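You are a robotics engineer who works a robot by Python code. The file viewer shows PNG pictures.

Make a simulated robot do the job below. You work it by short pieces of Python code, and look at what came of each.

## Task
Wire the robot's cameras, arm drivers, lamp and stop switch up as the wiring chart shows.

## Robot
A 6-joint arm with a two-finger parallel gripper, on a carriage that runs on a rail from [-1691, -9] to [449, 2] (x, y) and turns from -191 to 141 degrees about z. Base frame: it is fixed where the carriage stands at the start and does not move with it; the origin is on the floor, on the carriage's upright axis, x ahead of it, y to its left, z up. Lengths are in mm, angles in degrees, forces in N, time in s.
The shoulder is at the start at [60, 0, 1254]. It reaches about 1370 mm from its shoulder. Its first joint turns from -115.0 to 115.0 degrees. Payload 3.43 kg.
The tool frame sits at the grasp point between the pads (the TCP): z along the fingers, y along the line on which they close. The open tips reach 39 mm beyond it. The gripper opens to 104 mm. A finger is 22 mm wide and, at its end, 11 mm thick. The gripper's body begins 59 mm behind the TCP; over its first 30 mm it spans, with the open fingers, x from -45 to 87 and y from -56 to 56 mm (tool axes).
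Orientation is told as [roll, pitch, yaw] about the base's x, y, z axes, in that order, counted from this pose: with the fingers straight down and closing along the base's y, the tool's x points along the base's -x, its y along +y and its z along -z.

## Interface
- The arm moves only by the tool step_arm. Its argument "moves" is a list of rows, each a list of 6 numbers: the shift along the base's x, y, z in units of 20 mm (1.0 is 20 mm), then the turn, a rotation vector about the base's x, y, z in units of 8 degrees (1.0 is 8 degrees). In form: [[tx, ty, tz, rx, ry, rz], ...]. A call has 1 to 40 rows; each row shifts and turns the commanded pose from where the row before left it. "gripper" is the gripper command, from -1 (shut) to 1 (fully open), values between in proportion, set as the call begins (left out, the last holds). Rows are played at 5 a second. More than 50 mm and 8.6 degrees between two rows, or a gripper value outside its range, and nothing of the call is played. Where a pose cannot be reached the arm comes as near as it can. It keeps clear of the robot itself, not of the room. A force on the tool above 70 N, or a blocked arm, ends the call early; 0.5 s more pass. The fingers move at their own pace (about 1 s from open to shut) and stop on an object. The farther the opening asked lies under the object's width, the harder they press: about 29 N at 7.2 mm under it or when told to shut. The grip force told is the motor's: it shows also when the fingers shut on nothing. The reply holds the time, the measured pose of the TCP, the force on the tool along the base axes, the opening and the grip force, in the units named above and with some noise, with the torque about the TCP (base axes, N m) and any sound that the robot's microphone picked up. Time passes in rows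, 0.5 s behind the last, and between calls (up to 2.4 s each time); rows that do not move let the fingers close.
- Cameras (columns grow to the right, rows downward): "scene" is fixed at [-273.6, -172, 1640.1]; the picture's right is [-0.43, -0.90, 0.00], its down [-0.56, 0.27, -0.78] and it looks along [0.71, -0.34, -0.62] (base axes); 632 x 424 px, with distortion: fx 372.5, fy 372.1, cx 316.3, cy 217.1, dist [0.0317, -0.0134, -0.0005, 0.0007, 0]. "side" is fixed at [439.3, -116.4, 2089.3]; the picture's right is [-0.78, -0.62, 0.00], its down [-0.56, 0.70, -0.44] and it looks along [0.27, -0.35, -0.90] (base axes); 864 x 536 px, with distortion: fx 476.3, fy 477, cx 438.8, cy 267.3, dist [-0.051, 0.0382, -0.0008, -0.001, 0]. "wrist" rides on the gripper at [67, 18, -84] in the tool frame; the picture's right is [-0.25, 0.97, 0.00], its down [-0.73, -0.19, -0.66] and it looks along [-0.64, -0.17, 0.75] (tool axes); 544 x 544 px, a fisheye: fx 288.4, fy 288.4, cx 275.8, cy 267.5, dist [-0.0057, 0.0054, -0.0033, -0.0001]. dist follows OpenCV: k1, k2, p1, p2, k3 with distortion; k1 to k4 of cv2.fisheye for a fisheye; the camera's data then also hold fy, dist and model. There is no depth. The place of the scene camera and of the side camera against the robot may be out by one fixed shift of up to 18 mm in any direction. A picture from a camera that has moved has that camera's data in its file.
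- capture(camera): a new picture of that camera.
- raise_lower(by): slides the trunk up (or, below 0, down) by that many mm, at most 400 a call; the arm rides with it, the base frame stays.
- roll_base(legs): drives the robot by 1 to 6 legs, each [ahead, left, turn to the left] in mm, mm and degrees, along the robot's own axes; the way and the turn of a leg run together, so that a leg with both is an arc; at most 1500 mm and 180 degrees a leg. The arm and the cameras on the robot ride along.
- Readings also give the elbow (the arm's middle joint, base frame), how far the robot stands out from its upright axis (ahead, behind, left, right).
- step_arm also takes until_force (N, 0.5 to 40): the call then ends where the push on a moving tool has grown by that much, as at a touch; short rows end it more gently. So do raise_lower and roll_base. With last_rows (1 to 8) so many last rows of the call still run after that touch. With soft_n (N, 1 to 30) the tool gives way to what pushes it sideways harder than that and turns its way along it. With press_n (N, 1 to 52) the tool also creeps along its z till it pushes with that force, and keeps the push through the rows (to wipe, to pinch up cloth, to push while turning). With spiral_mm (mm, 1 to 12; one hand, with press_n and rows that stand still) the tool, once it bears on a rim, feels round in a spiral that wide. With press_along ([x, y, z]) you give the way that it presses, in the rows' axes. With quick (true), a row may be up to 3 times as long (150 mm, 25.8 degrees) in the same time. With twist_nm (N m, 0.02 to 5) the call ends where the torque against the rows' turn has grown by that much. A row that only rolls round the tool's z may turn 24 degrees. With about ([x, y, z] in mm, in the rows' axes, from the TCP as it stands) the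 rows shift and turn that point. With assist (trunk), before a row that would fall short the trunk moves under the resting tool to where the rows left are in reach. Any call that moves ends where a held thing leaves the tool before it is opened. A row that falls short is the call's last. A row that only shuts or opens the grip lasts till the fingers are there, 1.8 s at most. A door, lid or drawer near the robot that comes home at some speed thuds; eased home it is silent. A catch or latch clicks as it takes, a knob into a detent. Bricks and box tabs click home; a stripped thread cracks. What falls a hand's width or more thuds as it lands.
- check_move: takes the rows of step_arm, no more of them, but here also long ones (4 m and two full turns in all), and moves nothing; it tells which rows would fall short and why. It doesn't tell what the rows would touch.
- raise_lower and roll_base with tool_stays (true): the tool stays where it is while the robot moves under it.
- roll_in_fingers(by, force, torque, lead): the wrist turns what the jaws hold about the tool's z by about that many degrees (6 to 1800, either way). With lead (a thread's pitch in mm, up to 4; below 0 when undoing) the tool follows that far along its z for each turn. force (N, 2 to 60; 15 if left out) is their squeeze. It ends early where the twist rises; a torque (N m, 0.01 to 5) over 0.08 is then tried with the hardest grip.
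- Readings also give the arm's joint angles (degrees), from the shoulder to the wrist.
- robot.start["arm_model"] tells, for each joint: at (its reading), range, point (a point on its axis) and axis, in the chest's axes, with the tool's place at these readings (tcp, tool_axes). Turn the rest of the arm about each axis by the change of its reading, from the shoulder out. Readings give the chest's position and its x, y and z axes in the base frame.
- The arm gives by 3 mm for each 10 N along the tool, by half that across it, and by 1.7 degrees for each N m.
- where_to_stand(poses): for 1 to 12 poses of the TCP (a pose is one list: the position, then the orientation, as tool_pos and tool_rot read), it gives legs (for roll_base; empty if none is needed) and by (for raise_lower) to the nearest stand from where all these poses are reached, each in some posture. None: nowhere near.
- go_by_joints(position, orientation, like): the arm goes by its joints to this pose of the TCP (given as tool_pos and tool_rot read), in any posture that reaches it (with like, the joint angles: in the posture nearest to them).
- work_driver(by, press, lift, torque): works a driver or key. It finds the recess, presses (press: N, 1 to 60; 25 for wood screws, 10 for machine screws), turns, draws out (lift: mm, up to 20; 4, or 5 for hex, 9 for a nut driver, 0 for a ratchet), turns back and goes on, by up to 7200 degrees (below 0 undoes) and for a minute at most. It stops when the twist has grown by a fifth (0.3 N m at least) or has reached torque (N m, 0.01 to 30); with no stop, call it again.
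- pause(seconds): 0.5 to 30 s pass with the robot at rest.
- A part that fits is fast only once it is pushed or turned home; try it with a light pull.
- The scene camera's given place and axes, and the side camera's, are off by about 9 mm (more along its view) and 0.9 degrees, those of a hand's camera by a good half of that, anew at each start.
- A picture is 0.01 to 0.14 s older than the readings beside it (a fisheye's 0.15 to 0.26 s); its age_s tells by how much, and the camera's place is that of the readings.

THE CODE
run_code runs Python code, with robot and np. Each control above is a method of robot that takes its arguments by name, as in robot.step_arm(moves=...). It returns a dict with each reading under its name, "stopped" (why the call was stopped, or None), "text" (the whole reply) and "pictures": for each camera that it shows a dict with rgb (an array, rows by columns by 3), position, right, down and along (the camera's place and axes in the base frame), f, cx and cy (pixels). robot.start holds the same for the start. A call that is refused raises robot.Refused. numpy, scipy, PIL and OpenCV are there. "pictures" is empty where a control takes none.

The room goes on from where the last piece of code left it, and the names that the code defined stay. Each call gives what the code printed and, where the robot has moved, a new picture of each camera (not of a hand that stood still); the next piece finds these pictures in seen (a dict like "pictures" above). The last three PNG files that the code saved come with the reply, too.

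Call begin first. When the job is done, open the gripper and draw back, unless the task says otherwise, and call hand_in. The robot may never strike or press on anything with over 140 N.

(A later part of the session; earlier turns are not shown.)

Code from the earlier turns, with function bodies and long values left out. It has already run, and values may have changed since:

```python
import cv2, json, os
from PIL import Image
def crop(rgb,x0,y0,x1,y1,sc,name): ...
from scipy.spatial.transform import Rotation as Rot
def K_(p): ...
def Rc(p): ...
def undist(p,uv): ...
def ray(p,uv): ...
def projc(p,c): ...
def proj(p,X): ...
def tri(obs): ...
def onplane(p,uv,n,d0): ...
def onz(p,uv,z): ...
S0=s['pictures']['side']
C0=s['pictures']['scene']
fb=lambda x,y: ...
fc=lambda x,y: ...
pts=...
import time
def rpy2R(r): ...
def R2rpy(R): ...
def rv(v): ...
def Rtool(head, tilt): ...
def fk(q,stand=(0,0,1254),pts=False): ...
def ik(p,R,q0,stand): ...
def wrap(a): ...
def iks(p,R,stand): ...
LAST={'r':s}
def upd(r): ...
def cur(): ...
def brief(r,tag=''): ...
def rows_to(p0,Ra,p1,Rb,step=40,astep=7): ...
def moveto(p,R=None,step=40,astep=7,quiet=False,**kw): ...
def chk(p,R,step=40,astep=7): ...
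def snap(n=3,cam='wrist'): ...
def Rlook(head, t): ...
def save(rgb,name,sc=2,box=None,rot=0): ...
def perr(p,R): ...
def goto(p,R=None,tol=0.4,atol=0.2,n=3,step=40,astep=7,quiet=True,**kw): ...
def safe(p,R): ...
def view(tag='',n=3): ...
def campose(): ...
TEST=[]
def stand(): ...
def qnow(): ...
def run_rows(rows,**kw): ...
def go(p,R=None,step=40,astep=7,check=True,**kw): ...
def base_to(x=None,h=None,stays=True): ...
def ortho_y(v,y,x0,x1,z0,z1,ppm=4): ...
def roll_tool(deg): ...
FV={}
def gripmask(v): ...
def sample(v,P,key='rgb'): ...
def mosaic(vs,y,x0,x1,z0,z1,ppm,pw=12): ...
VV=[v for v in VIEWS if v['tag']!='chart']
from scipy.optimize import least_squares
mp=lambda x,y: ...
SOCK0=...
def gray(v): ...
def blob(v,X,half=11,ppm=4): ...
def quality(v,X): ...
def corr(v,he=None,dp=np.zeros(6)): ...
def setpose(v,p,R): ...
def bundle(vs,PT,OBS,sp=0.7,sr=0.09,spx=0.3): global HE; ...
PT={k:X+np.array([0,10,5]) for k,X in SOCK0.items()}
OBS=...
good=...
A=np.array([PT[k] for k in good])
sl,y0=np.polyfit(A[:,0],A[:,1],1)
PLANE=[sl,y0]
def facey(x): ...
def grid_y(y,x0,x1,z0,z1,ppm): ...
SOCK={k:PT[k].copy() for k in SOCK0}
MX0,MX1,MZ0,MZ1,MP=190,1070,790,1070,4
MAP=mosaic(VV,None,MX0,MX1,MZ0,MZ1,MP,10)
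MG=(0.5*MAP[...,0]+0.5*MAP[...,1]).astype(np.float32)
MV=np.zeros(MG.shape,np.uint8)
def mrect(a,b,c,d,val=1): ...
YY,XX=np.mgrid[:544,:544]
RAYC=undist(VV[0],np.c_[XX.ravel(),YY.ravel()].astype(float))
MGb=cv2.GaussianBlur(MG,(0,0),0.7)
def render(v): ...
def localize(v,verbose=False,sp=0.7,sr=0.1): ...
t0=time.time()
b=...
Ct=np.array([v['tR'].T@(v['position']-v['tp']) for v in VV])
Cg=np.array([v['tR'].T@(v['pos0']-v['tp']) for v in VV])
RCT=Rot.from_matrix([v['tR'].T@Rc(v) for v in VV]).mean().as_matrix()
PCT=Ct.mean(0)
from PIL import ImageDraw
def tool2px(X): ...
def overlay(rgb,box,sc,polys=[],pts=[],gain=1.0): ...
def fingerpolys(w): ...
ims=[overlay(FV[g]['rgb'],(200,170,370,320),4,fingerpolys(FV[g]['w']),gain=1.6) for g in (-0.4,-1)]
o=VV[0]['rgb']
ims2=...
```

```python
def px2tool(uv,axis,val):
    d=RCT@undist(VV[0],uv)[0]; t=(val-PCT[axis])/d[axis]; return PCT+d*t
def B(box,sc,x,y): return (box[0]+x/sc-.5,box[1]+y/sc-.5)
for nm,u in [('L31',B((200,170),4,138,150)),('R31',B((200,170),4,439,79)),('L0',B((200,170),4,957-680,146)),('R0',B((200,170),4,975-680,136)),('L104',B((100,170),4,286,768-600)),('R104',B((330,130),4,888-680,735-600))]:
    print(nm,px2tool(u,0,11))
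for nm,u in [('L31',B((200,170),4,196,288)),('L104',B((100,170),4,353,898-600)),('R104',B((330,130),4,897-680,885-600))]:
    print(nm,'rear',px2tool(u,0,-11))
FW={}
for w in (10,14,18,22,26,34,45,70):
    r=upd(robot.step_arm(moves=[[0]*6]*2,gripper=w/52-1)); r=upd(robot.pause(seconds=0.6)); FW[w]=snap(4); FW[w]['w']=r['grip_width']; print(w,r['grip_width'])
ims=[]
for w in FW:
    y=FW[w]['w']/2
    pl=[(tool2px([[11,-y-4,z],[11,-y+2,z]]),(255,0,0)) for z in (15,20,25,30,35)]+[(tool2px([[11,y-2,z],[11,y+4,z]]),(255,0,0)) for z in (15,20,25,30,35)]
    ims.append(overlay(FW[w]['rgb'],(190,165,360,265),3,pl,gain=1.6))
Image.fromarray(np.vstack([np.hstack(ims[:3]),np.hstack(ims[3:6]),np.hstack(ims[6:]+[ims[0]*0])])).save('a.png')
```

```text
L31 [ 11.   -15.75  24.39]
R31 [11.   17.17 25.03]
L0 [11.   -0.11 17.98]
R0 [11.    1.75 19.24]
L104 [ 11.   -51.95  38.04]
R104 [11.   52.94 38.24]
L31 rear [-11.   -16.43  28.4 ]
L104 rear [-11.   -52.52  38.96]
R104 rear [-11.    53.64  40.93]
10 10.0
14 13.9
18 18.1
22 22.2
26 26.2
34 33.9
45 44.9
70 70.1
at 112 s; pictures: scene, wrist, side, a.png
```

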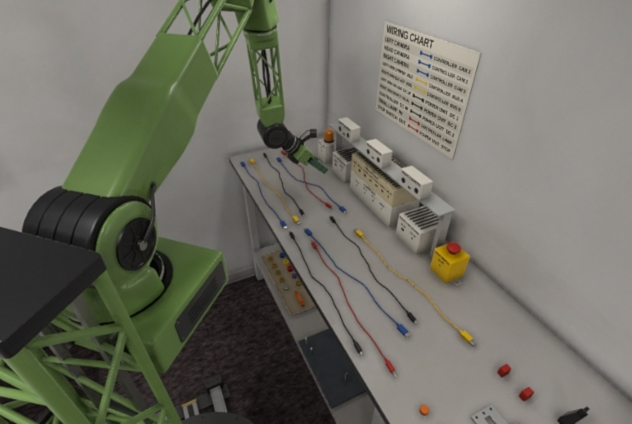

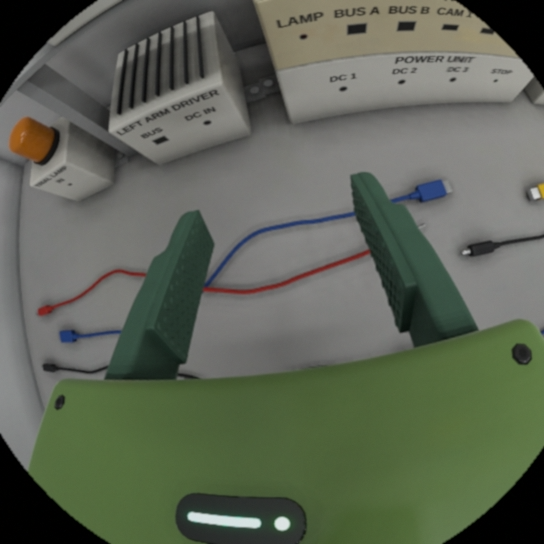

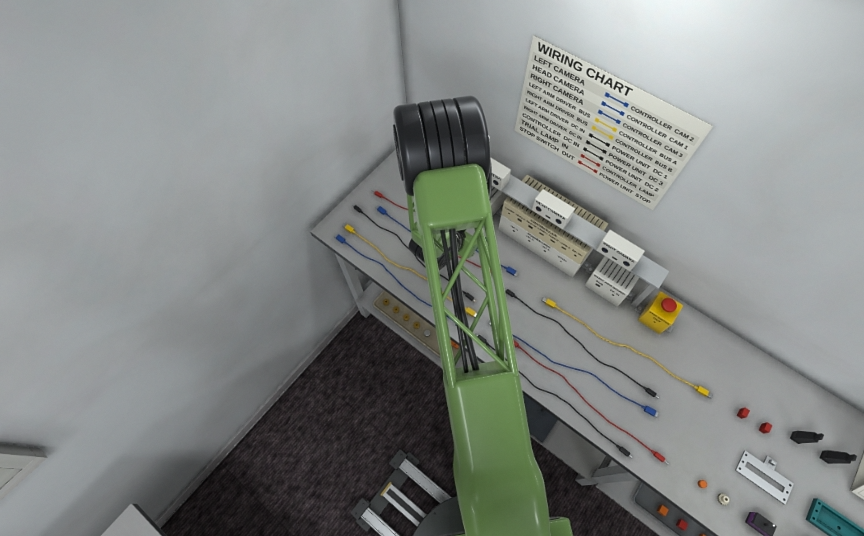

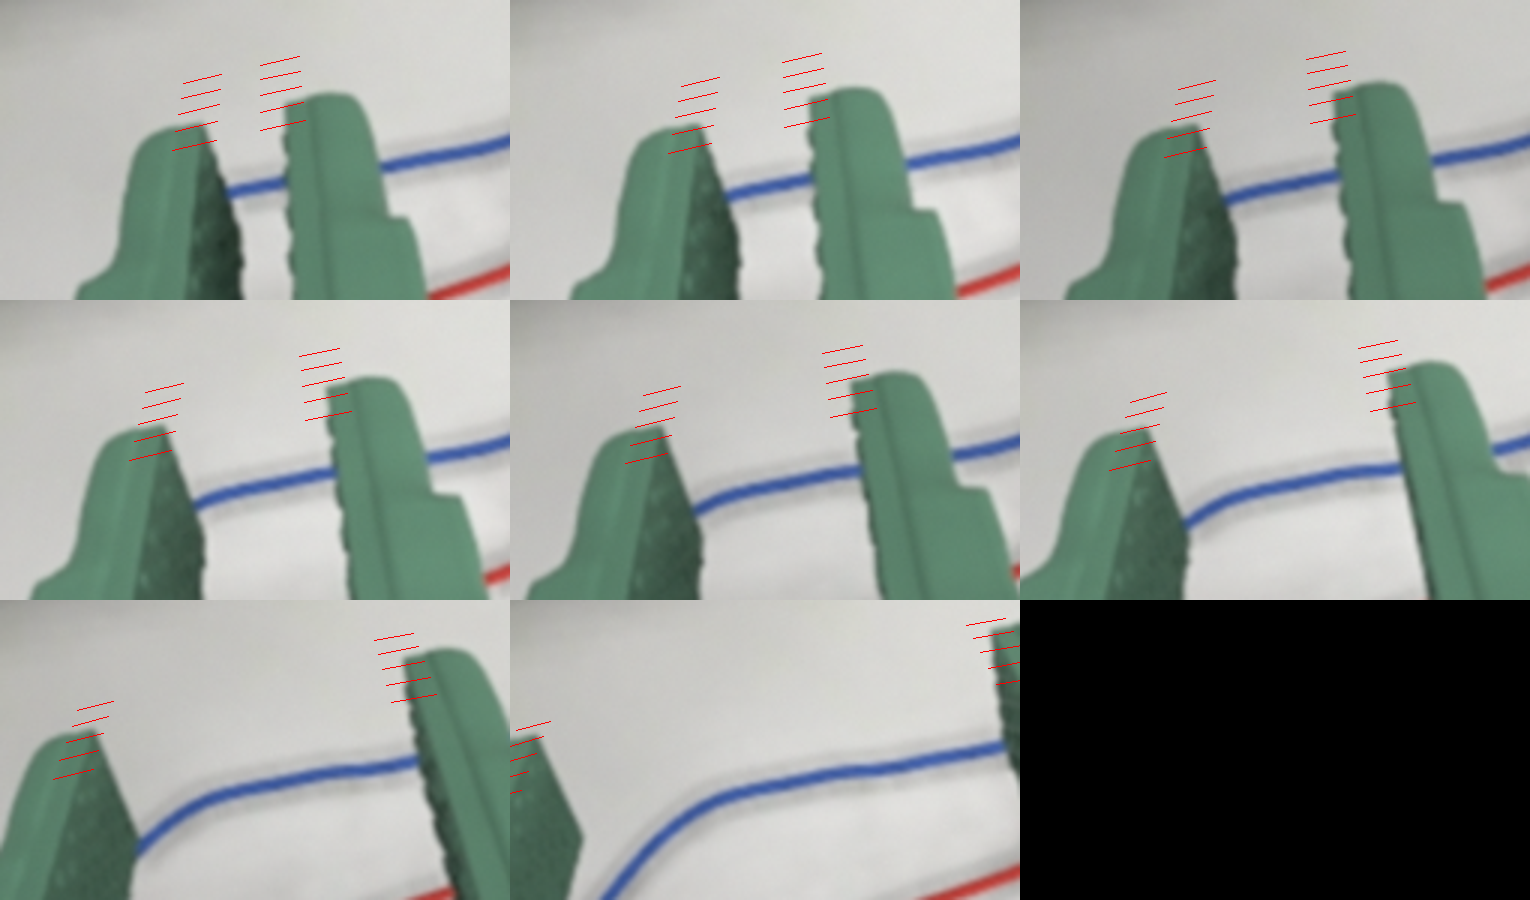

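```python
ZT=803.0
def tipz(w): return 19.3+0.19*w
cor={'stopsock':'SW_OUT','RdrvBUS':'RD_BUS','RdrvDC':'RD_DC','LdrvBUS':'LD_BUS','lampsock':'LAMP_IN','Rcam':'RCAM','Hcam':'HCAM','Lcam':'LCAM','ctlDC':'C_DC','ctlLamp':'C_LAMP'}
free=[k for k in pts if k not in cor]; ontab=['blueL1a','blueL1b','yelLa','yelRb','redRb','yelRa','blueL2b','redLa']
def withpose(p,d):
    q=dict(p); R=rv(d[3:])@Rc(p); q['position']=p['position']+d[:3]; q['right'],q['down'],q['along']=R.T; return q
def f(x):
    a=withpose(S0,x[:6]);b=withpose(C0,x[6:12]); e=[]
    for k,s_ in cor.items(): e+=list(proj(a,SOCK[s_])-fb(*pts[k][0]))+list(proj(b,SOCK[s_])-fc(*pts[k][1]))
    for k in ontab: e+=list((onz(a,fb(*pts[k][0]),ZT+6)-onz(b,fc(*pts[k][1]),ZT+6))[:2]/3)
    return np.r_[np.array(e)/0.4,x/np.r_[[15]*3,[1]*3,[15]*3,[1]*3]]
res=least_squares(f,np.zeros(12)); FIX={'side':res.x[:6],'scene':res.x[6:]}; print(FIX,np.abs(res.fun).max())
def fixed(cam,n=4):
    p=snap(n,cam); return withpose(p,FIX[cam])
def grid_z(z,x0,x1,y0,y1,ppm):   # picture: +x to the left, devices (-y) at the top
    xs=x1-(np.arange(int(round((x1-x0)*ppm)))+.5)/ppm; ys=y0+(np.arange(int(round((y1-y0)*ppm)))+.5)/ppm
    X,Y=np.meshgrid(xs,ys); return np.stack([X,Y,np.full(X.shape,float(z))],-1)
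def topview(v,x0=-60,x1=1240,y0=-850,y1=-420,ppm=1.2,z=None,gain=1.2,tick=100):
    im=Image.fromarray(np.clip(sample(v,grid_z(ZT+4 if z is None else z,x0,x1,y0,y1,ppm))*gain,0,255).astype(np.uint8)); d=ImageDraw.Draw(im)
    for x in range(int(np.ceil(x0/tick))*tick,int(x1)+1,tick):
        d.text(((x1-x)*ppm+2,0),str(x),fill=(255,0,255))
        for y in range(int(np.ceil(y0/tick))*tick,int(y1)+1,tick):
            a,b=(x1-x)*ppm,(y-y0)*ppm; d.line([(a-3,b),(a+3,b)],fill=(255,0,255));d.line([(a,b-3),(a,b+3)],fill=(255,0,255))
    for y in range(int(np.ceil(y0/tick))*tick,int(y1)+1,tick): d.text((0,(y-y0)*ppm),str(y),fill=(255,0,255))
    return np.array(im)
Image.fromarray(topview(withpose(S0,FIX['side']))).save('a.png')
```

```text
{'side': array([ -3.58,  10.08, -15.09,   0.31,  -0.15,   0.08]), 'scene': array([-11.1 ,  11.79,  -3.1 ,   0.44,   0.24,   0.03])} 3.9058290663664743
at 112 s; pictures: a.png
```

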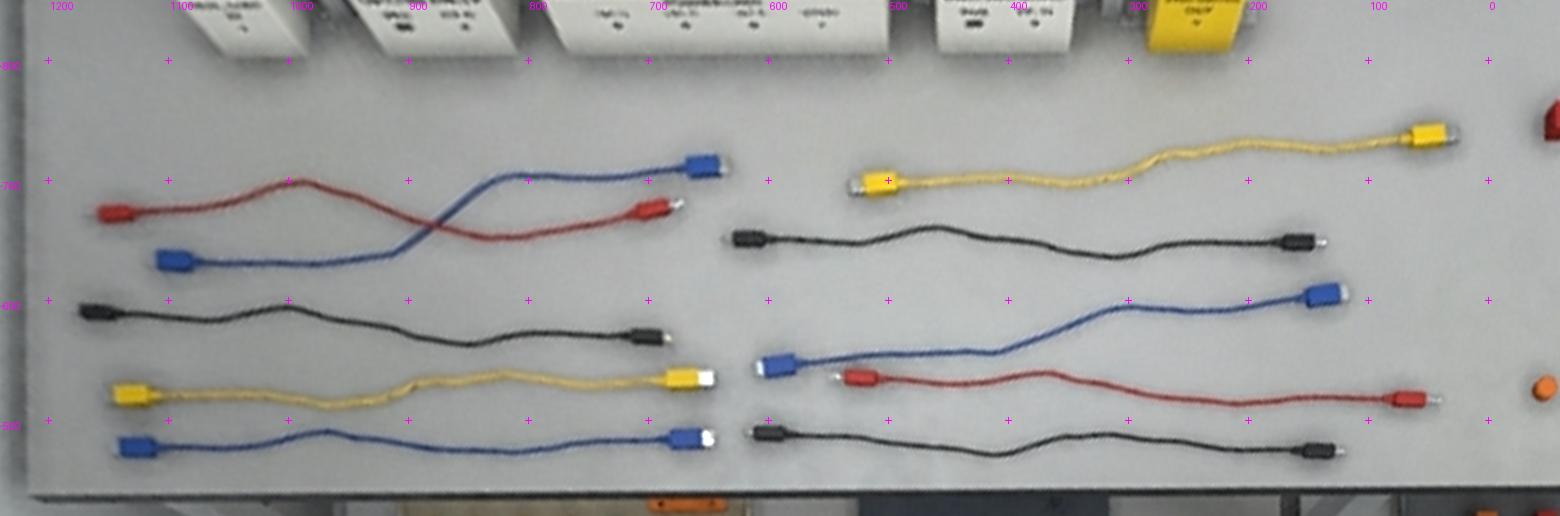

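```python
TILT=50
def look(n=3,loc=True):
    r=upd(robot.pause(seconds=0.5)); v=snap(n); v['tp'],v['tR']=cur(); v['w']=r['grip_width']; setpose(v,*corr(v)); v['nloc']=0
    if loc: localize(v)
    return v
def toolpose(v):
    R=Rc(v)@RCT.T; return v['position']-R@PCT,R
def corner(w): return np.array([-11,0,tipz(w)])
def pose_corner(c,head,w,tilt=None):
    R=Rtool(head,TILT if tilt is None else tilt); return np.array(c,float)-R@corner(w),R
PV=[]
for c,h,t in [((760,-600,860),180,50),((735,-545,835),180,50),((725,-510,835),180,50),((740,-690,835),180,50),((730,-600,840),-150,58),((700,-520,840),-140,58)]:
    p,R=pose_corner(c,h,70,t); r=go(p,R); v=look(4); PV.append(v); brief(r); print(v['nloc'],toolpose(v)[0]-p)
Image.fromarray(np.hstack([topview(PV[i],630,740,-730,-460,4,z=ZT+8,gain=1.3,tick=20) for i in (1,2,3)])).save('a.png')
```

```text
t 115.6 pos [777.9, -597.2, 887.8] rot [0.5, 50.4, 0.4] F [-0.6, 0.0, 0.5] w 70.1 gf 0.0 q [-5, 72, 0, 85, -31, 70, -16] 
30 [ 0.44  2.7  -0.54]
 t 117.0 pos [752.3, -545.7, 863.1] rot [0.1, 49.9, 0.0] F [0.2, -0.5, -0.1] w 70.1 gf 0.2 q [-7, 71, 0, 93, -31, 63, -11] 
0 [-0.33 -2.3  -1.56]
 t 118.4 pos [743.7, -507.6, 866.7] rot [-0.5, 50.2, -0.3] F [0.4, -0.1, -0.7] w 70.1 gf 0.0 q [-9, 70, 0, 97, -31, 61, -8] 
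0 [0.77 1.24 1.61]
 t 120.5 pos [758.6, -693.4, 862.1] rot [0.4, 49.7, 0.3] F [-0.8, 0.0, 0.5] w 70.1 gf 0.0 q [0, 75, 0, 76, -34, 72, -21] 
34 [ 1.17 -3.57 -0.31]
 t 122.6 pos [748.6, -586.5, 868.8] rot [0.2, 57.9, 30.2] F [0.3, -0.2, 0.8] w 70.1 gf 0.0 q [-9, 72, 0, 97, -59, 63, -11] 
29 [-0.32  0.87  2.71]
 t 124.3 pos [716.0, -505.7, 866.5] rot [-0.6, 58.1, 39.6] F [-0.4, -0.2, -0.2] w 70.1 gf 0.0 q [-14, 70, 0, 111, -71, 58, 2] 
24 [-0.73 -0.68  0.58]
at 125 s; pictures: scene, wrist, side, a.png
```

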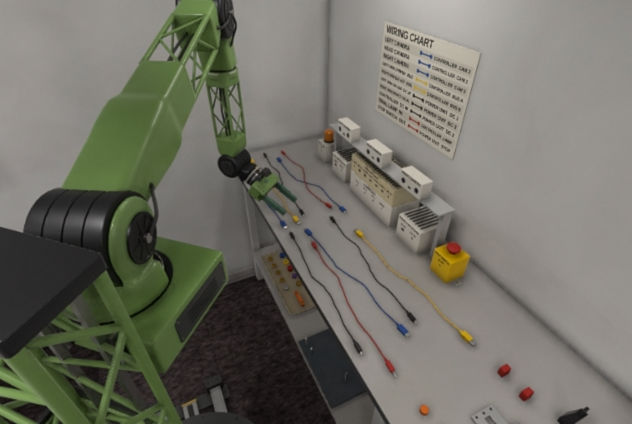

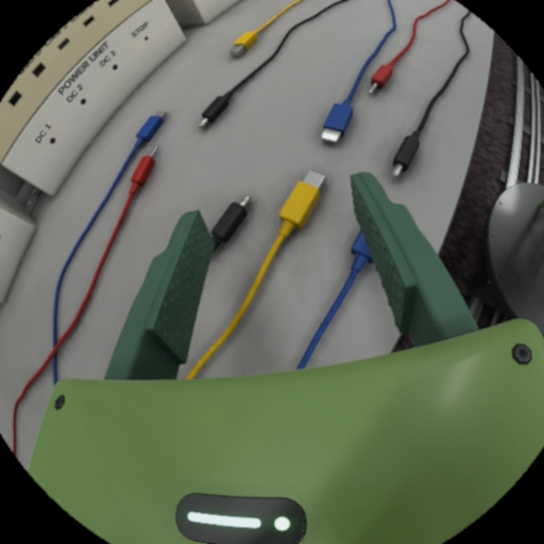

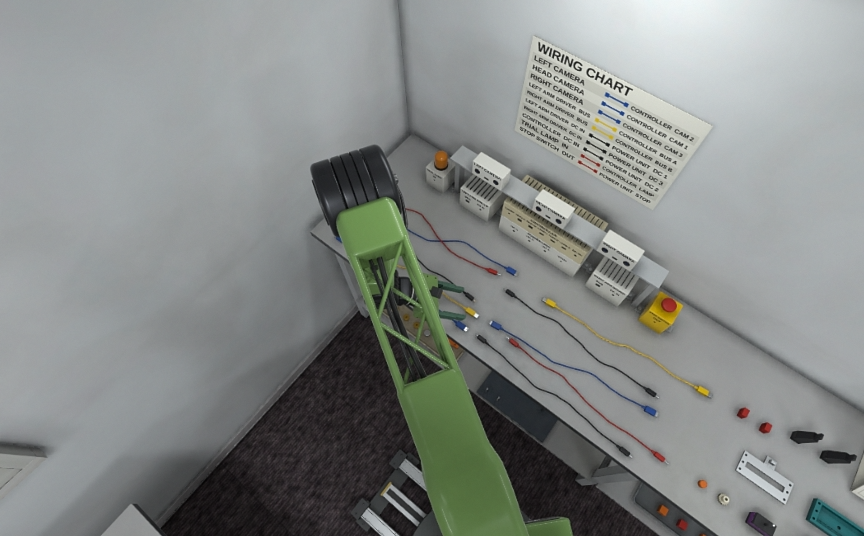

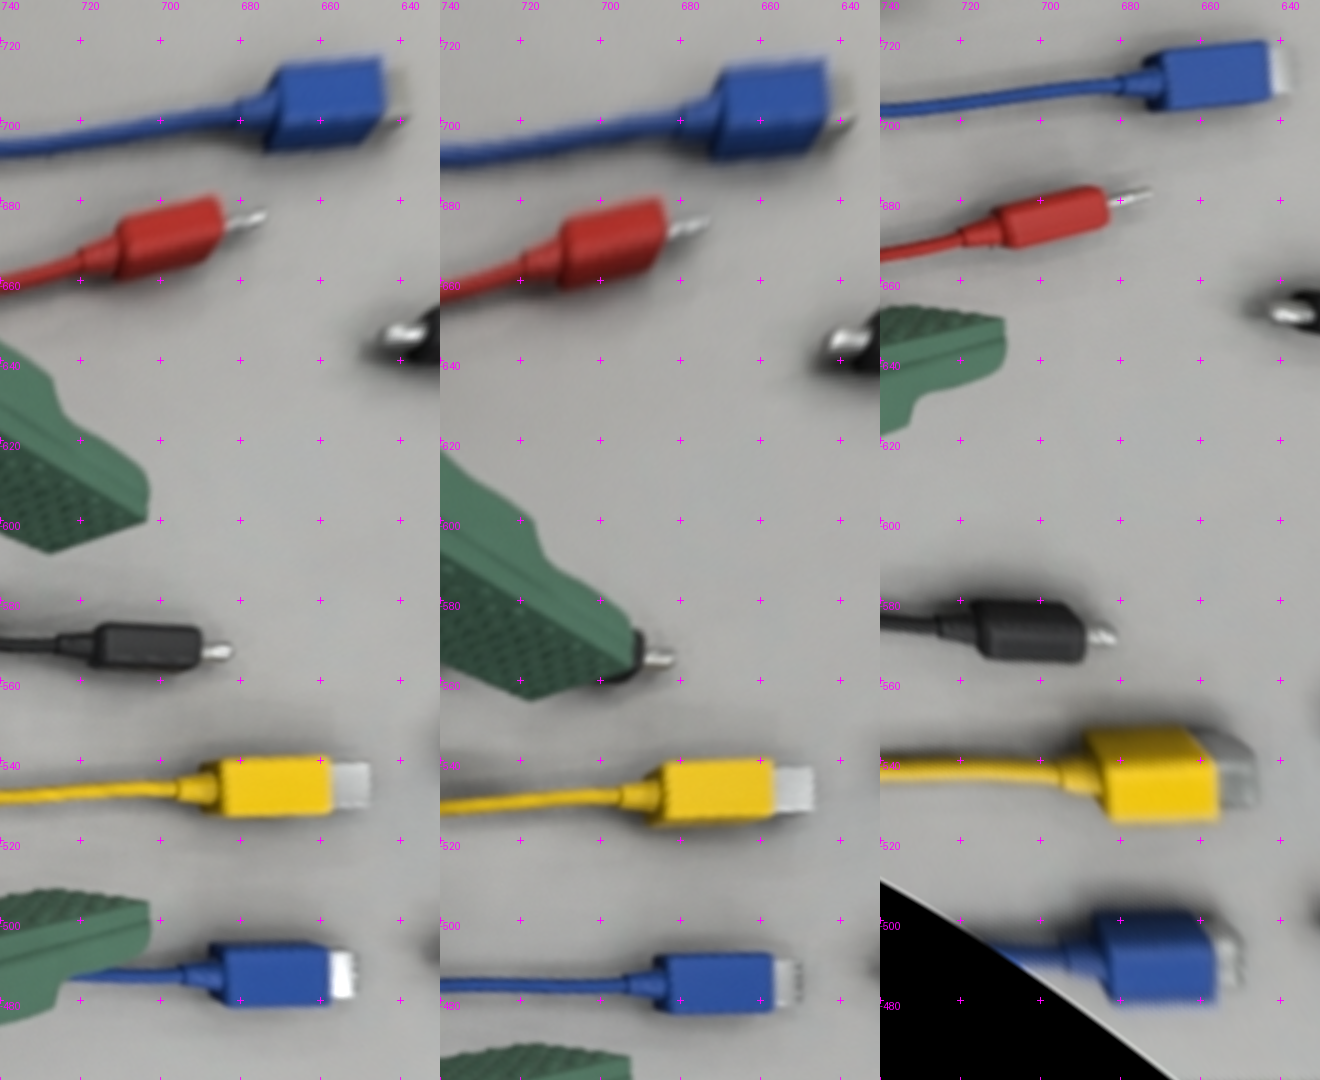

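```python
from scipy.ndimage import map_coordinates
from scipy.spatial import ConvexHull
DIM={'k':dict(L=26,W=11,H=11,r=2,NL=9.5,NW=5.5,NH=5.5),'r':dict(L=26,W=10,H=10,r=2,NL=13,NW=3.5,NH=3.5),'y':dict(L=28,W=14,H=13,r=1,NL=11,NW=11.7,NH=8),'b':dict(L=27,W=16,H=9,r=1,NL=9,NW=12,NH=4.5)}
def colmeas(v,c):
    key='m'+c
    if key not in v:
        im=np.asarray(v['rgb'],np.float32); R_,G_,B_=im[...,0],im[...,1],im[...,2]
        v[key]={'b':B_-R_,'r':R_-G_,'y':(R_+G_)/2-B_,'k':-np.minimum(G_,110)}[c]
    return v[key]
SPH=np.array([[np.cos(a)*np.cos(b),np.sin(a)*np.cos(b),np.sin(b)] for a in np.linspace(0,np.pi/2,4) for b in np.linspace(0,np.pi/2,4)])
SG=np.array([[a,b,c] for a in(-1,1) for b in(-1,1) for c in(-1,1)],float)
def boxpts(L,W,H,r): return (SG[:,None,:]*(np.array([L/2-r,W/2-r,H/2-r])+r*SPH)[None]).reshape(-1,3)-[L/2,0,0]
def plugR(head,pitch=0,roll=0): return rv([0,0,head])@rv([0,-pitch,0])@rv([roll,0,0])
def hull(v,X): 
    u=proj(v,X); return u[ConvexHull(u).vertices]
def sdist(poly,U):
    e=np.roll(poly,-1,0)-poly; l=np.linalg.norm(e,axis=1); k=l>1e-6; n=np.c_[e[k,1],-e[k,0]]/l[k,None]
    return ((U[:,None,:]-poly[k][None])*n[None]).sum(-1).max(1)
def nosepts(d):
    if d['NW']==d['NH']:
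        a=np.linspace(0,2*np.pi,12,endpoint=False); return np.array([[x,np.cos(t)*d['NW']/2,np.sin(t)*d['NW']/2] for x in (0,d['NL']) for t in a])
    return SG*[d['NL']/2,d['NW']/2,d['NH']/2]+[d['NL']/2,0,0]
def edges(v,c,o,R,d,S=4,fmask=None):
    poly=hull(v,boxpts(d['L'],d['W'],d['H'],d['r'])@R.T+o)
    tail=hull(v,(SG*[8,4.2,4.2]+[-d['L']-8,0,0])@R.T+o)
    e=np.roll(poly,-1,0)-poly; l=np.linalg.norm(e,axis=1); cs=np.r_[0,np.cumsum(l)]; t=np.arange(0,cs[-1],1.5); i=np.searchsorted(cs,t,'right')-1
    P=poly[i]+e[i]*((t-cs[i])/l[i])[:,None]; N=np.c_[e[i,1],-e[i,0]]/l[i,None]
    k=sdist(tail,P)>0.5; P=P[k];N=N[k]
    ss=np.arange(-S-1,S+1.01,0.25); Q=P[:,None]+N[:,None]*ss[None,:,None]
    m=map_coordinates(colmeas(v,c),[Q[...,1],Q[...,0]],order=3,mode='nearest'); g=m[:,:-6]-m[:,6:]; j=g.argmax(1); gm=g.max(1)
    w=np.clip(g-0.6*gm[:,None],0,None)*(np.abs(np.arange(g.shape[1])[None]-j[:,None])<7); sj=(w*ss[3:-3]).sum(1)/np.maximum(w.sum(1),1e-9)
    E=P+N*sj[:,None]
    if 'ok' not in v: v['ok']=gripmask(v)
    okm=v['ok'] if fmask is None else fmask
    k=(gm>8)&(j>0)&(j<g.shape[1]-1)&(map_coordinates(okm.astype(np.float32),[E[:,1],E[:,0]],order=0)>0.5)
    return E[k]
def fitplug(vs,c,x0,free=(0,1,3),dims=False,Ss=(6,4,2.5),verbose=True):
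    # x = [x,y,z,head,pitch,roll] of the body's front centre
    d=dict(DIM[c]); x=np.array(x0,float); dk=['L','W','H','r'] if dims else []
    def un(z):
        xx=x.copy(); xx[list(free)]=z[:len(free)]; dd=dict(d); dd.update(zip(dk,z[len(free):])); return xx,dd
    for S in Ss:
        Es=[edges(v,c,x[:3],plugR(*x[3:]),d,S) for v in vs]
        def f(z):
            xx,dd=un(z); X=boxpts(dd['L'],dd['W'],dd['H'],dd['r'])@plugR(*xx[3:]).T+xx[:3]
            return np.concatenate([sdist(hull(v,X),E) for v,E in zip(vs,Es) if len(E)])
        res=least_squares(f,np.r_[x[list(free)],[d[k] for k in dk]],loss='cauchy',f_scale=0.5,diff_step=None,x_scale=1.0); x,d=un(res.x)
    if verbose: print('fit',c,x,{k:round(d[k],2) for k in dk},'n',[len(E) for E in Es],'med',np.median(np.abs(res.fun)).round(2))
    return x,d,Es
def drawplug(v,c,x,d=None,Es=None,half=55,sc=4,extra=[],gain=1.4):
    d=DIM[c] if d is None else d; R=plugR(*x[3:]); u=proj(v,x[:3]-R[:,0]*d['L']*.35); box=(int(u[0]-half),int(u[1]-half),int(u[0]-half)+2*half,int(u[1]-half)+2*half)
    a=hull(v,boxpts(d['L'],d['W'],d['H'],d['r'])@R.T+x[:3]); b=hull(v,nosepts(d)@R.T+x[:3])
    return overlay(v['rgb'],box,sc,[(np.vstack([a,a[:1]]),(0,255,255)),(np.vstack([b,b[:1]]),(255,0,255))]+extra,gain=gain)
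rows=[];FIT={}
for c,x0,ids in [('k',[690,-568,809,177,0,0],(0,1,3,4,5)),('y',[658,-534,810,181,0,0],(0,1,2,3,5)),('b',[644,-711,808,185,0,0],(0,1,3,4,5)),('r',[684,-678,808,193,0,0],(0,1,3,4,5))]:
    vs=[PV[i] for i in ids]
    x,d,Es=fitplug(vs,c,x0,free=(0,1,2,3,4,5),dims=True,Ss=(6,4,3,2.5)); FIT[c]=(x,d); print('  table',x[2]-d['H']/2)
    rows.append(np.hstack([drawplug(v,c,x,d,half=40,sc=3.5) for v in vs]))
Image.fromarray(np.vstack(rows)).save('a.png')
```

```text
fit k [ 687.83 -568.66  806.28  177.31    0.23    1.67] {'L': np.float64(27.12), 'W': np.float64(11.39), 'H': np.float64(11.48), 'r': np.float64(3.26)} n [56, 65, 61, 32, 64] med 0.17
  table 800.5375051089192
fit y [ 656.87 -533.55  806.85  181.59   -0.73   -2.52] {'L': np.float64(27.26), 'W': np.float64(14.26), 'H': np.float64(12.69), 'r': np.float64(2.19)} n [59, 72, 70, 60, 73] med 0.24
  table 800.5091188007319
fit b [ 640.48 -713.21  805.54  185.46    0.28    0.64] {'L': np.float64(26.49), 'W': np.float64(15.22), 'H': np.float64(9.54), 'r': np.float64(2.52)} n [44, 48, 58, 49, 44] med 0.13
  table 800.7674174710287
fit r [ 682.69 -678.7   806.77  194.05   -0.31    0.23] {'L': np.float64(26.68), 'W': np.float64(10.81), 'H': np.float64(11.38), 'r': np.float64(3.21)} n [46, 50, 60, 53, 46] med 0.19
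  table 801.0808695903374
at 125 s; pictures: a.png
```

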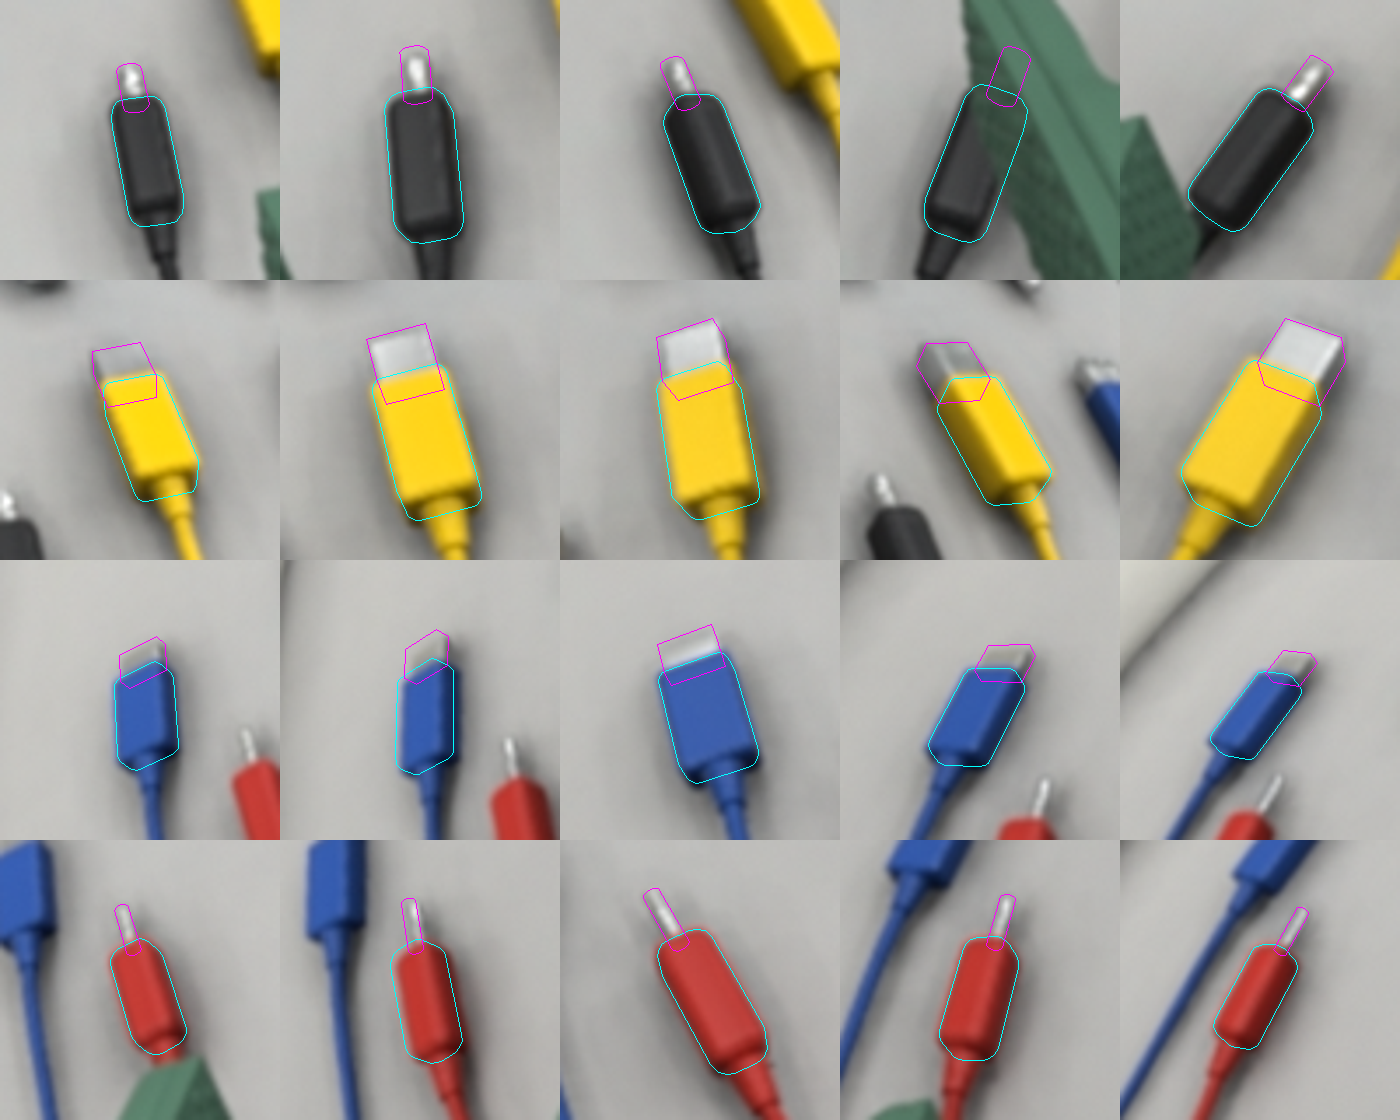

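```python
ZT=800.85
DIM['k'].update(L=27.0,W=11.3,H=11.3,r=3.2,NL=9.5); DIM['y'].update(L=27.2,W=14.2,H=12.6,r=2.1,NL=11); DIM['b'].update(L=26.6,W=15.2,H=9.5,r=2.3,NL=8.5); DIM['r'].update(L=26.7,W=10.9,H=11.1,r=3.2,NL=13)
PCT[1]-=0.7
BACK=17.5
def hv(h): return np.array([np.cos(np.radians(h)),np.sin(np.radians(h)),0])
def grip(w,n=2): 
    return upd(robot.step_arm(moves=[[0]*6]*n,gripper=float(np.clip(w/52-1,-1,1))))
def rel(d,w=(0,0,0),step=20,**kw):
    d=np.array(d,float);w=np.array(w,float); n=int(max(1,np.ceil(np.linalg.norm(d)/step),np.ceil(np.linalg.norm(w)/7)))
    return run_rows([list(np.r_[d/n/20,w/n/8])]*n+[[0]*6],**kw)
def servo_to(v,p,R,step=20):
    p0,Ra=toolpose(v); return rel(p-p0,np.degrees(Rot.from_matrix(R@Ra.T).as_rotvec()),step)
def coarse(v,c,guess,rad=14,dh=25):
    # search place and heading of the body by its colour in a top view
    d=DIM[c]; ppm=2; cen=np.array(guess[:2])-hv(guess[2])[:2]*d['L']/2; h=rad+26; colmeas(v,c)
    P=grid_z(ZT+d['H']*.6,cen[0]-h,cen[0]+h,cen[1]-h,cen[1]+h,ppm); m=sample(v,P,'m'+c)
    if 'ok' not in v: v['ok']=gripmask(v)
    ok=sample(v,P,'ok')>0.5
    m=np.clip((-m-55)/-25+0.0,0,1) if c=='k' else np.clip(m/50,0,1)
    m=np.where(ok,m-0.4,0).astype(np.float32); best=None; k=int(20*ppm); yy,xx=np.mgrid[-k:k+1,-k:k+1]/ppm; xx=-xx
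    for a in np.arange(guess[2]-dh,guess[2]+dh+.1,3):
        f=hv(a); l=xx*f[0]+yy*f[1]; t=-xx*f[1]+yy*f[0]
        T=((np.abs(l)<d['L']/2)&(np.abs(t)<d['W']/2)).astype(np.float32)-0.5*((np.abs(l)<d['L']/2+3)&(np.abs(t)<d['W']/2+4)&~((np.abs(l)<d['L']/2+1)&(np.abs(t)<d['W']/2+1.5)))
        sc=cv2.filter2D(m,-1,T.astype(np.float32)); sc[np.hypot(P[...,0]-cen[0],P[...,1]-cen[1])>rad]=-1e9
        j,i=np.unravel_index(sc.argmax(),sc.shape)
        if best is None or sc[j,i]>best[0]: best=(sc[j,i],P[j,i,:2]+f[:2]*d['L']/2,a)
    return np.array([best[1][0],best[1][1],ZT+d['H']/2,best[2],0,0])
def grasp_pose(c,x,wopen,up=0.0,back=0.0):
    # pose at which the lower finger corner, once shut on the plug, is BACK behind the body's front; open corner 'up' above the bench
    R=Rtool(x[3],TILT); w=DIM[c]['W']; p=x[:3]-hv(x[3])*(BACK+back)-R@corner(w); p[2]=ZT+up-(R@corner(wopen))[2]; return p,R
ST={}
def hover(c,guess,extra=11,rad=14,dh=25):
    wo=DIM[c]['W']+extra; x=np.array([guess[0],guess[1],ZT+DIM[c]['H']/2,guess[2],0,0.])
    p,R=grasp_pose(c,x,wo,30,32); go(p,R,gripper=float(wo/52-1)); v=look()
    x=coarse(v,c,guess,rad,dh); x,_,Es=fitplug([v],c,x); im1=drawplug(v,c,x,half=70,sc=3)
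    p,R=grasp_pose(c,x,wo,DIM[c]['H']+7,6); servo_to(v,p,R); v=look(); x,_,Es=fitplug([v],c,x)
    ST.update(c=c,x=x,v=v,wo=wo); im2=drawplug(v,c,x,half=70,sc=3); Image.fromarray(np.hstack([im1,im2])).save('a.png'); brief(LAST['r']); return x
p,R=pose_corner((740,-568,860),177,22); go(p,R)
x=hover('k',(688,-568.5,177))
```

```text
fit k [ 687.94 -568.83  806.5   177.21    0.      0.  ] {} n [69] med 0.09
fit k [ 688.5  -569.62  806.5   176.69    0.      0.  ] {} n [80] med 0.35
 t 129.6 pos [721.3, -570.3, 843.8] rot [0.2, 49.9, -2.3] F [-0.4, -0.1, -0.1] w 22.0 gf 0.0 q [-4, 73, 0, 92, -32, 62, -10]
at 130 s; pictures: scene, wrist, side, a.png
```

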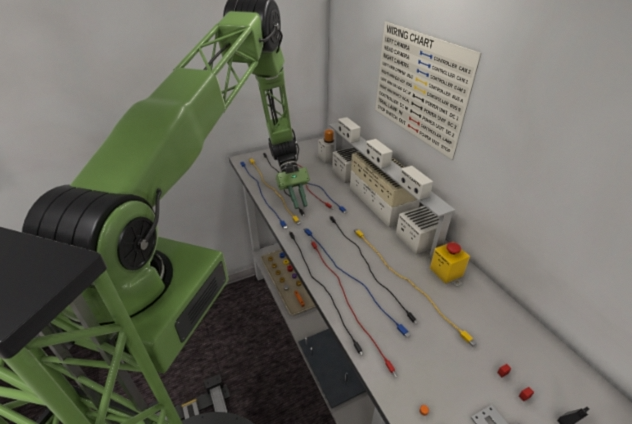

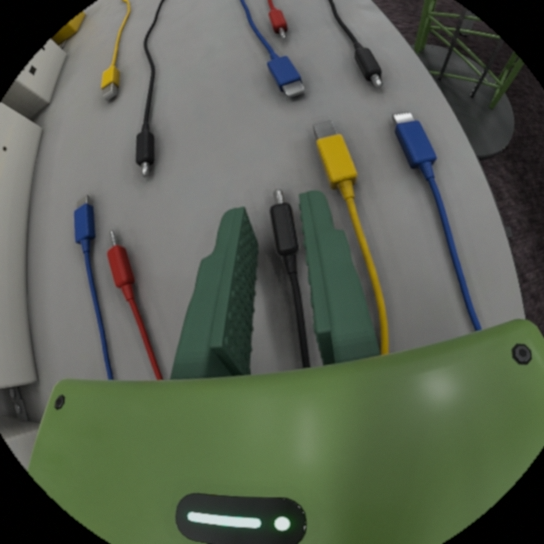

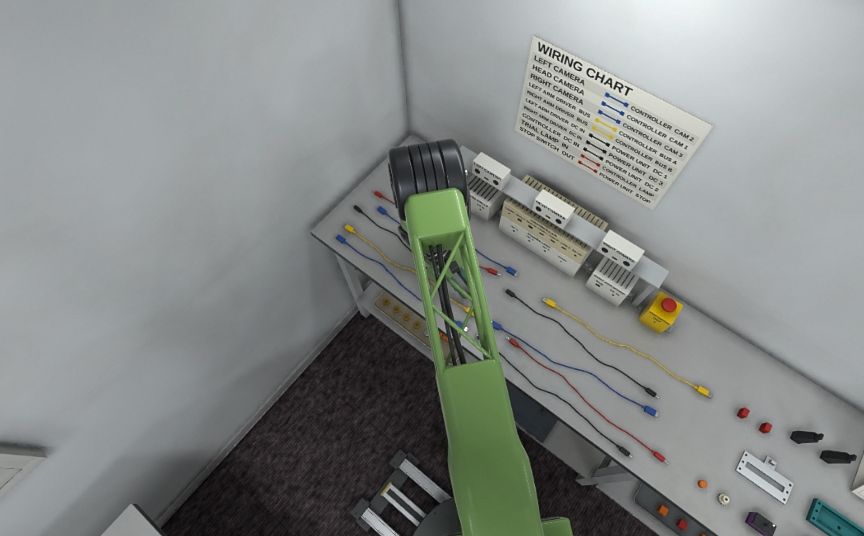

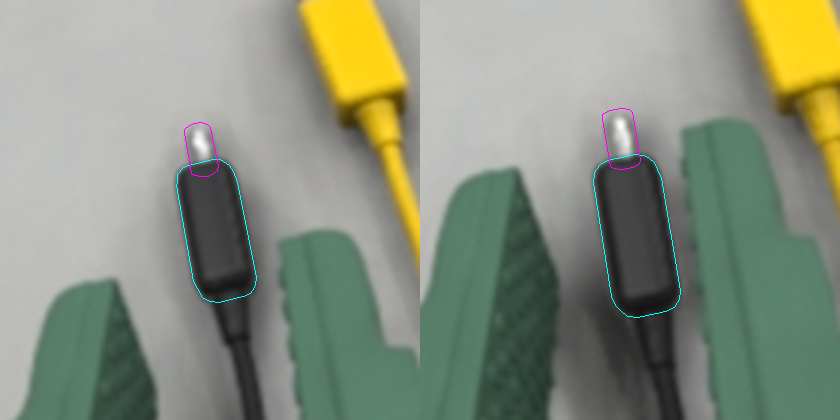

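```python
def sounds(r): return [l for l in r['text'].split('\n') if 'sound' in l.lower() or 'click' in l.lower() or 'heard' in l.lower() or 'thud' in l.lower()]
def cornerz(v): 
    p,R=toolpose(v); return (p+R@corner(v['w']))[2]-ZT,(v['tp']+v['tR']@corner(v['w']))[2]-ZT
c,x,v,wo=ST['c'],ST['x'],ST['v'],ST['wo']
p,R=grasp_pose(c,x,wo,4); servo_to(v,p,R,10); v=look(); print(cornerz(v),LAST['r']['ft_force'])
x2,_,_=fitplug([v],c,x); p,R=grasp_pose(c,x2,wo,4); print('err',p-toolpose(v)[0])
r=upd(robot.step_arm(moves=[[0,0,-0.04,0,0,0]]*10,until_force=2.5)); print(r['text'])
v=look(); print(cornerz(v),LAST['r']['ft_force']); ST['v']=v
```

```text
(np.float64(5.803998632087428), np.float64(5.431225847560427)) [1.0, 0.1, -0.6]
fit k [ 687.81 -568.72  806.5   177.67    0.      0.  ] {} n [69] med 0.14
err [ 0.61  2.04 -1.76]
time: 133.1
tool_pos: [713.2, -570.8, 824.0]
tool_rot: [-0.4, 50.0, -3.4]
ft_force: [0.8, -1.0, -0.4]
torque: [0.04, 0.0, -0.01]
grip_width: 22.0
grasp_force: 0.0
joint angles: [-3.4, 74.2, 0.0, 92.1, -32.2, 61.3, -9.2]
elbow: [763.3, -479.4, 1396.4]
joints allow a turn about the tool's z of: [180.0, -160.0]
trunk travel left (down, up): [-869.0, 121.0]
robot x, y, heading: [201.9, 0.5, -43.9]
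stands out: [961.0, 1618.0, 429.0, 1573.0]
chest position: [202.1, 0.4, 1255.0]
chest axes: [[0.722, -0.6919, 0.0], [0.6919, 0.722, 0.0], [0.0, 0.0, 1.0]]
stopped in row 8: the force on the tool changed by as much as was asked; the commanded pose now lies on the row's line, as far along as the tool got
(np.float64(0.5054662559649614), np.float64(-0.368567267766025)) [0.3, -0.3, 0.0]
at 134 s; pictures: scene, wrist, side
```

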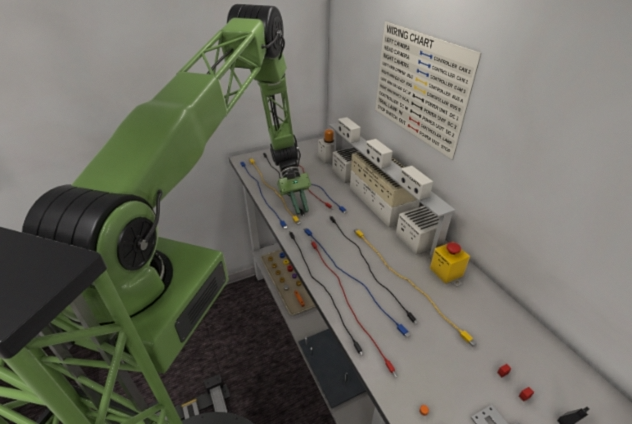

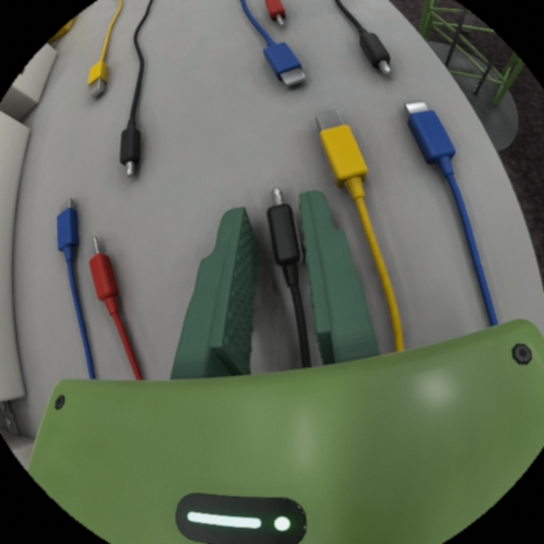

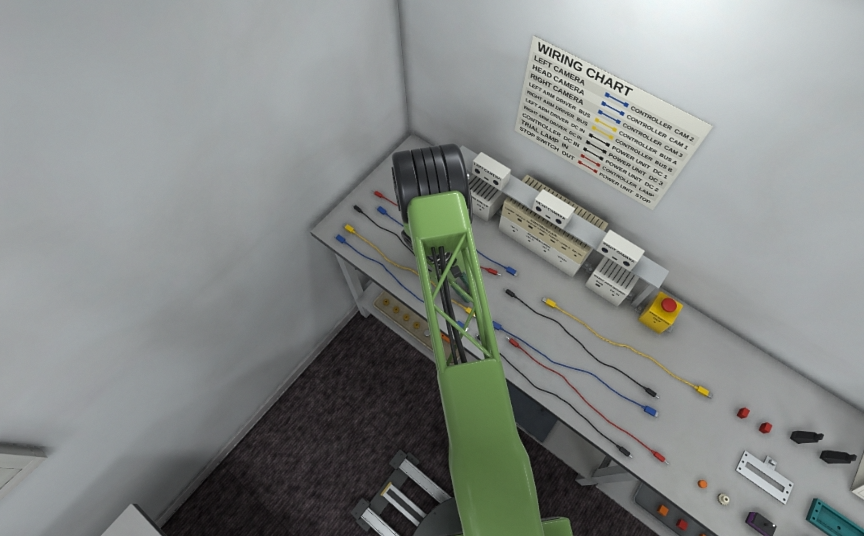

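```python
rel([0.3,1.6,0])
r=upd(robot.step_arm(moves=[[0]*6]*3,gripper=-1)); r=upd(robot.pause(seconds=0.6)); brief(r)
vg=look(5); print(cornerz(dict(vg,w=11.3)))
def handview(v):
    # the same picture in a frame fixed to the hand: x along the plug, z up, origin at the TCP
    R=Rtool(0,TILT); h={k:v[k] for k in v if k not in('position','right','down','along')}; setpose(h,R@PCT,R@RCT); return h
def fingermask(v):
    im=cv2.GaussianBlur(np.asarray(v['rgb'],np.float32),(0,0),0.6)
    g=(im[...,1]>im[...,0]*1.25+2)&(im[...,1]>im[...,2]*1.04); return cv2.dilate(g.astype(np.uint8),np.ones((3,3),np.uint8))==0
def nominal(c,wo):
    R=Rtool(0,TILT); a=R@corner(DIM[c]['W']); return np.array([a[0]+BACK,0,(R@corner(wo))[2]+DIM[c]['H']/2,0,0,0])
h=handview(vg); x0=nominal('k',22); print('nominal',x0)
xa,_,_=fitplug([h],'k',x0,Ss=(4,2.5,2))
ia=drawplug(h,'k',xa,half=45,sc=6,gain=2)
rel([0,0,30],step=10); vl=look(5); h=handview(vl); brief(LAST['r'])
xb,_,_=fitplug([h],'k',x0,Ss=(4,2.5,2))
Image.fromarray(np.hstack([ia,drawplug(h,'k',xb,half=45,sc=6,gain=2)])).save('a.png')
```

```text
t 135.9 pos [714.6, -569.3, 824.7] rot [-0.4, 50.0, -3.9] F [1.0, 0.3, 0.6] w 12.1 gf 28.6 q [-3, 74, 0, 92, -32, 62, -9] 
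(np.float64(2.2463608955231393), np.float64(1.7379812125706167))
nominal [ 26.86   0.   -17.87   0.     0.     0.  ]
fit k [ 26.1    0.2  -17.87   0.76   0.     0.  ] {} n [18] med 0.15
 t 137.9 pos [714.8, -569.9, 854.5] rot [-0.4, 50.1, -3.9] F [0.6, 0.6, -0.6] w 12.1 gf 28.7 q [-3, 72, 0, 93, -32, 62, -10] 
fit k [ 26.05   0.03 -17.87  -0.67   0.     0.  ] {} n [21] med 0.09
at 138 s; pictures: scene, wrist, side, a.png
```

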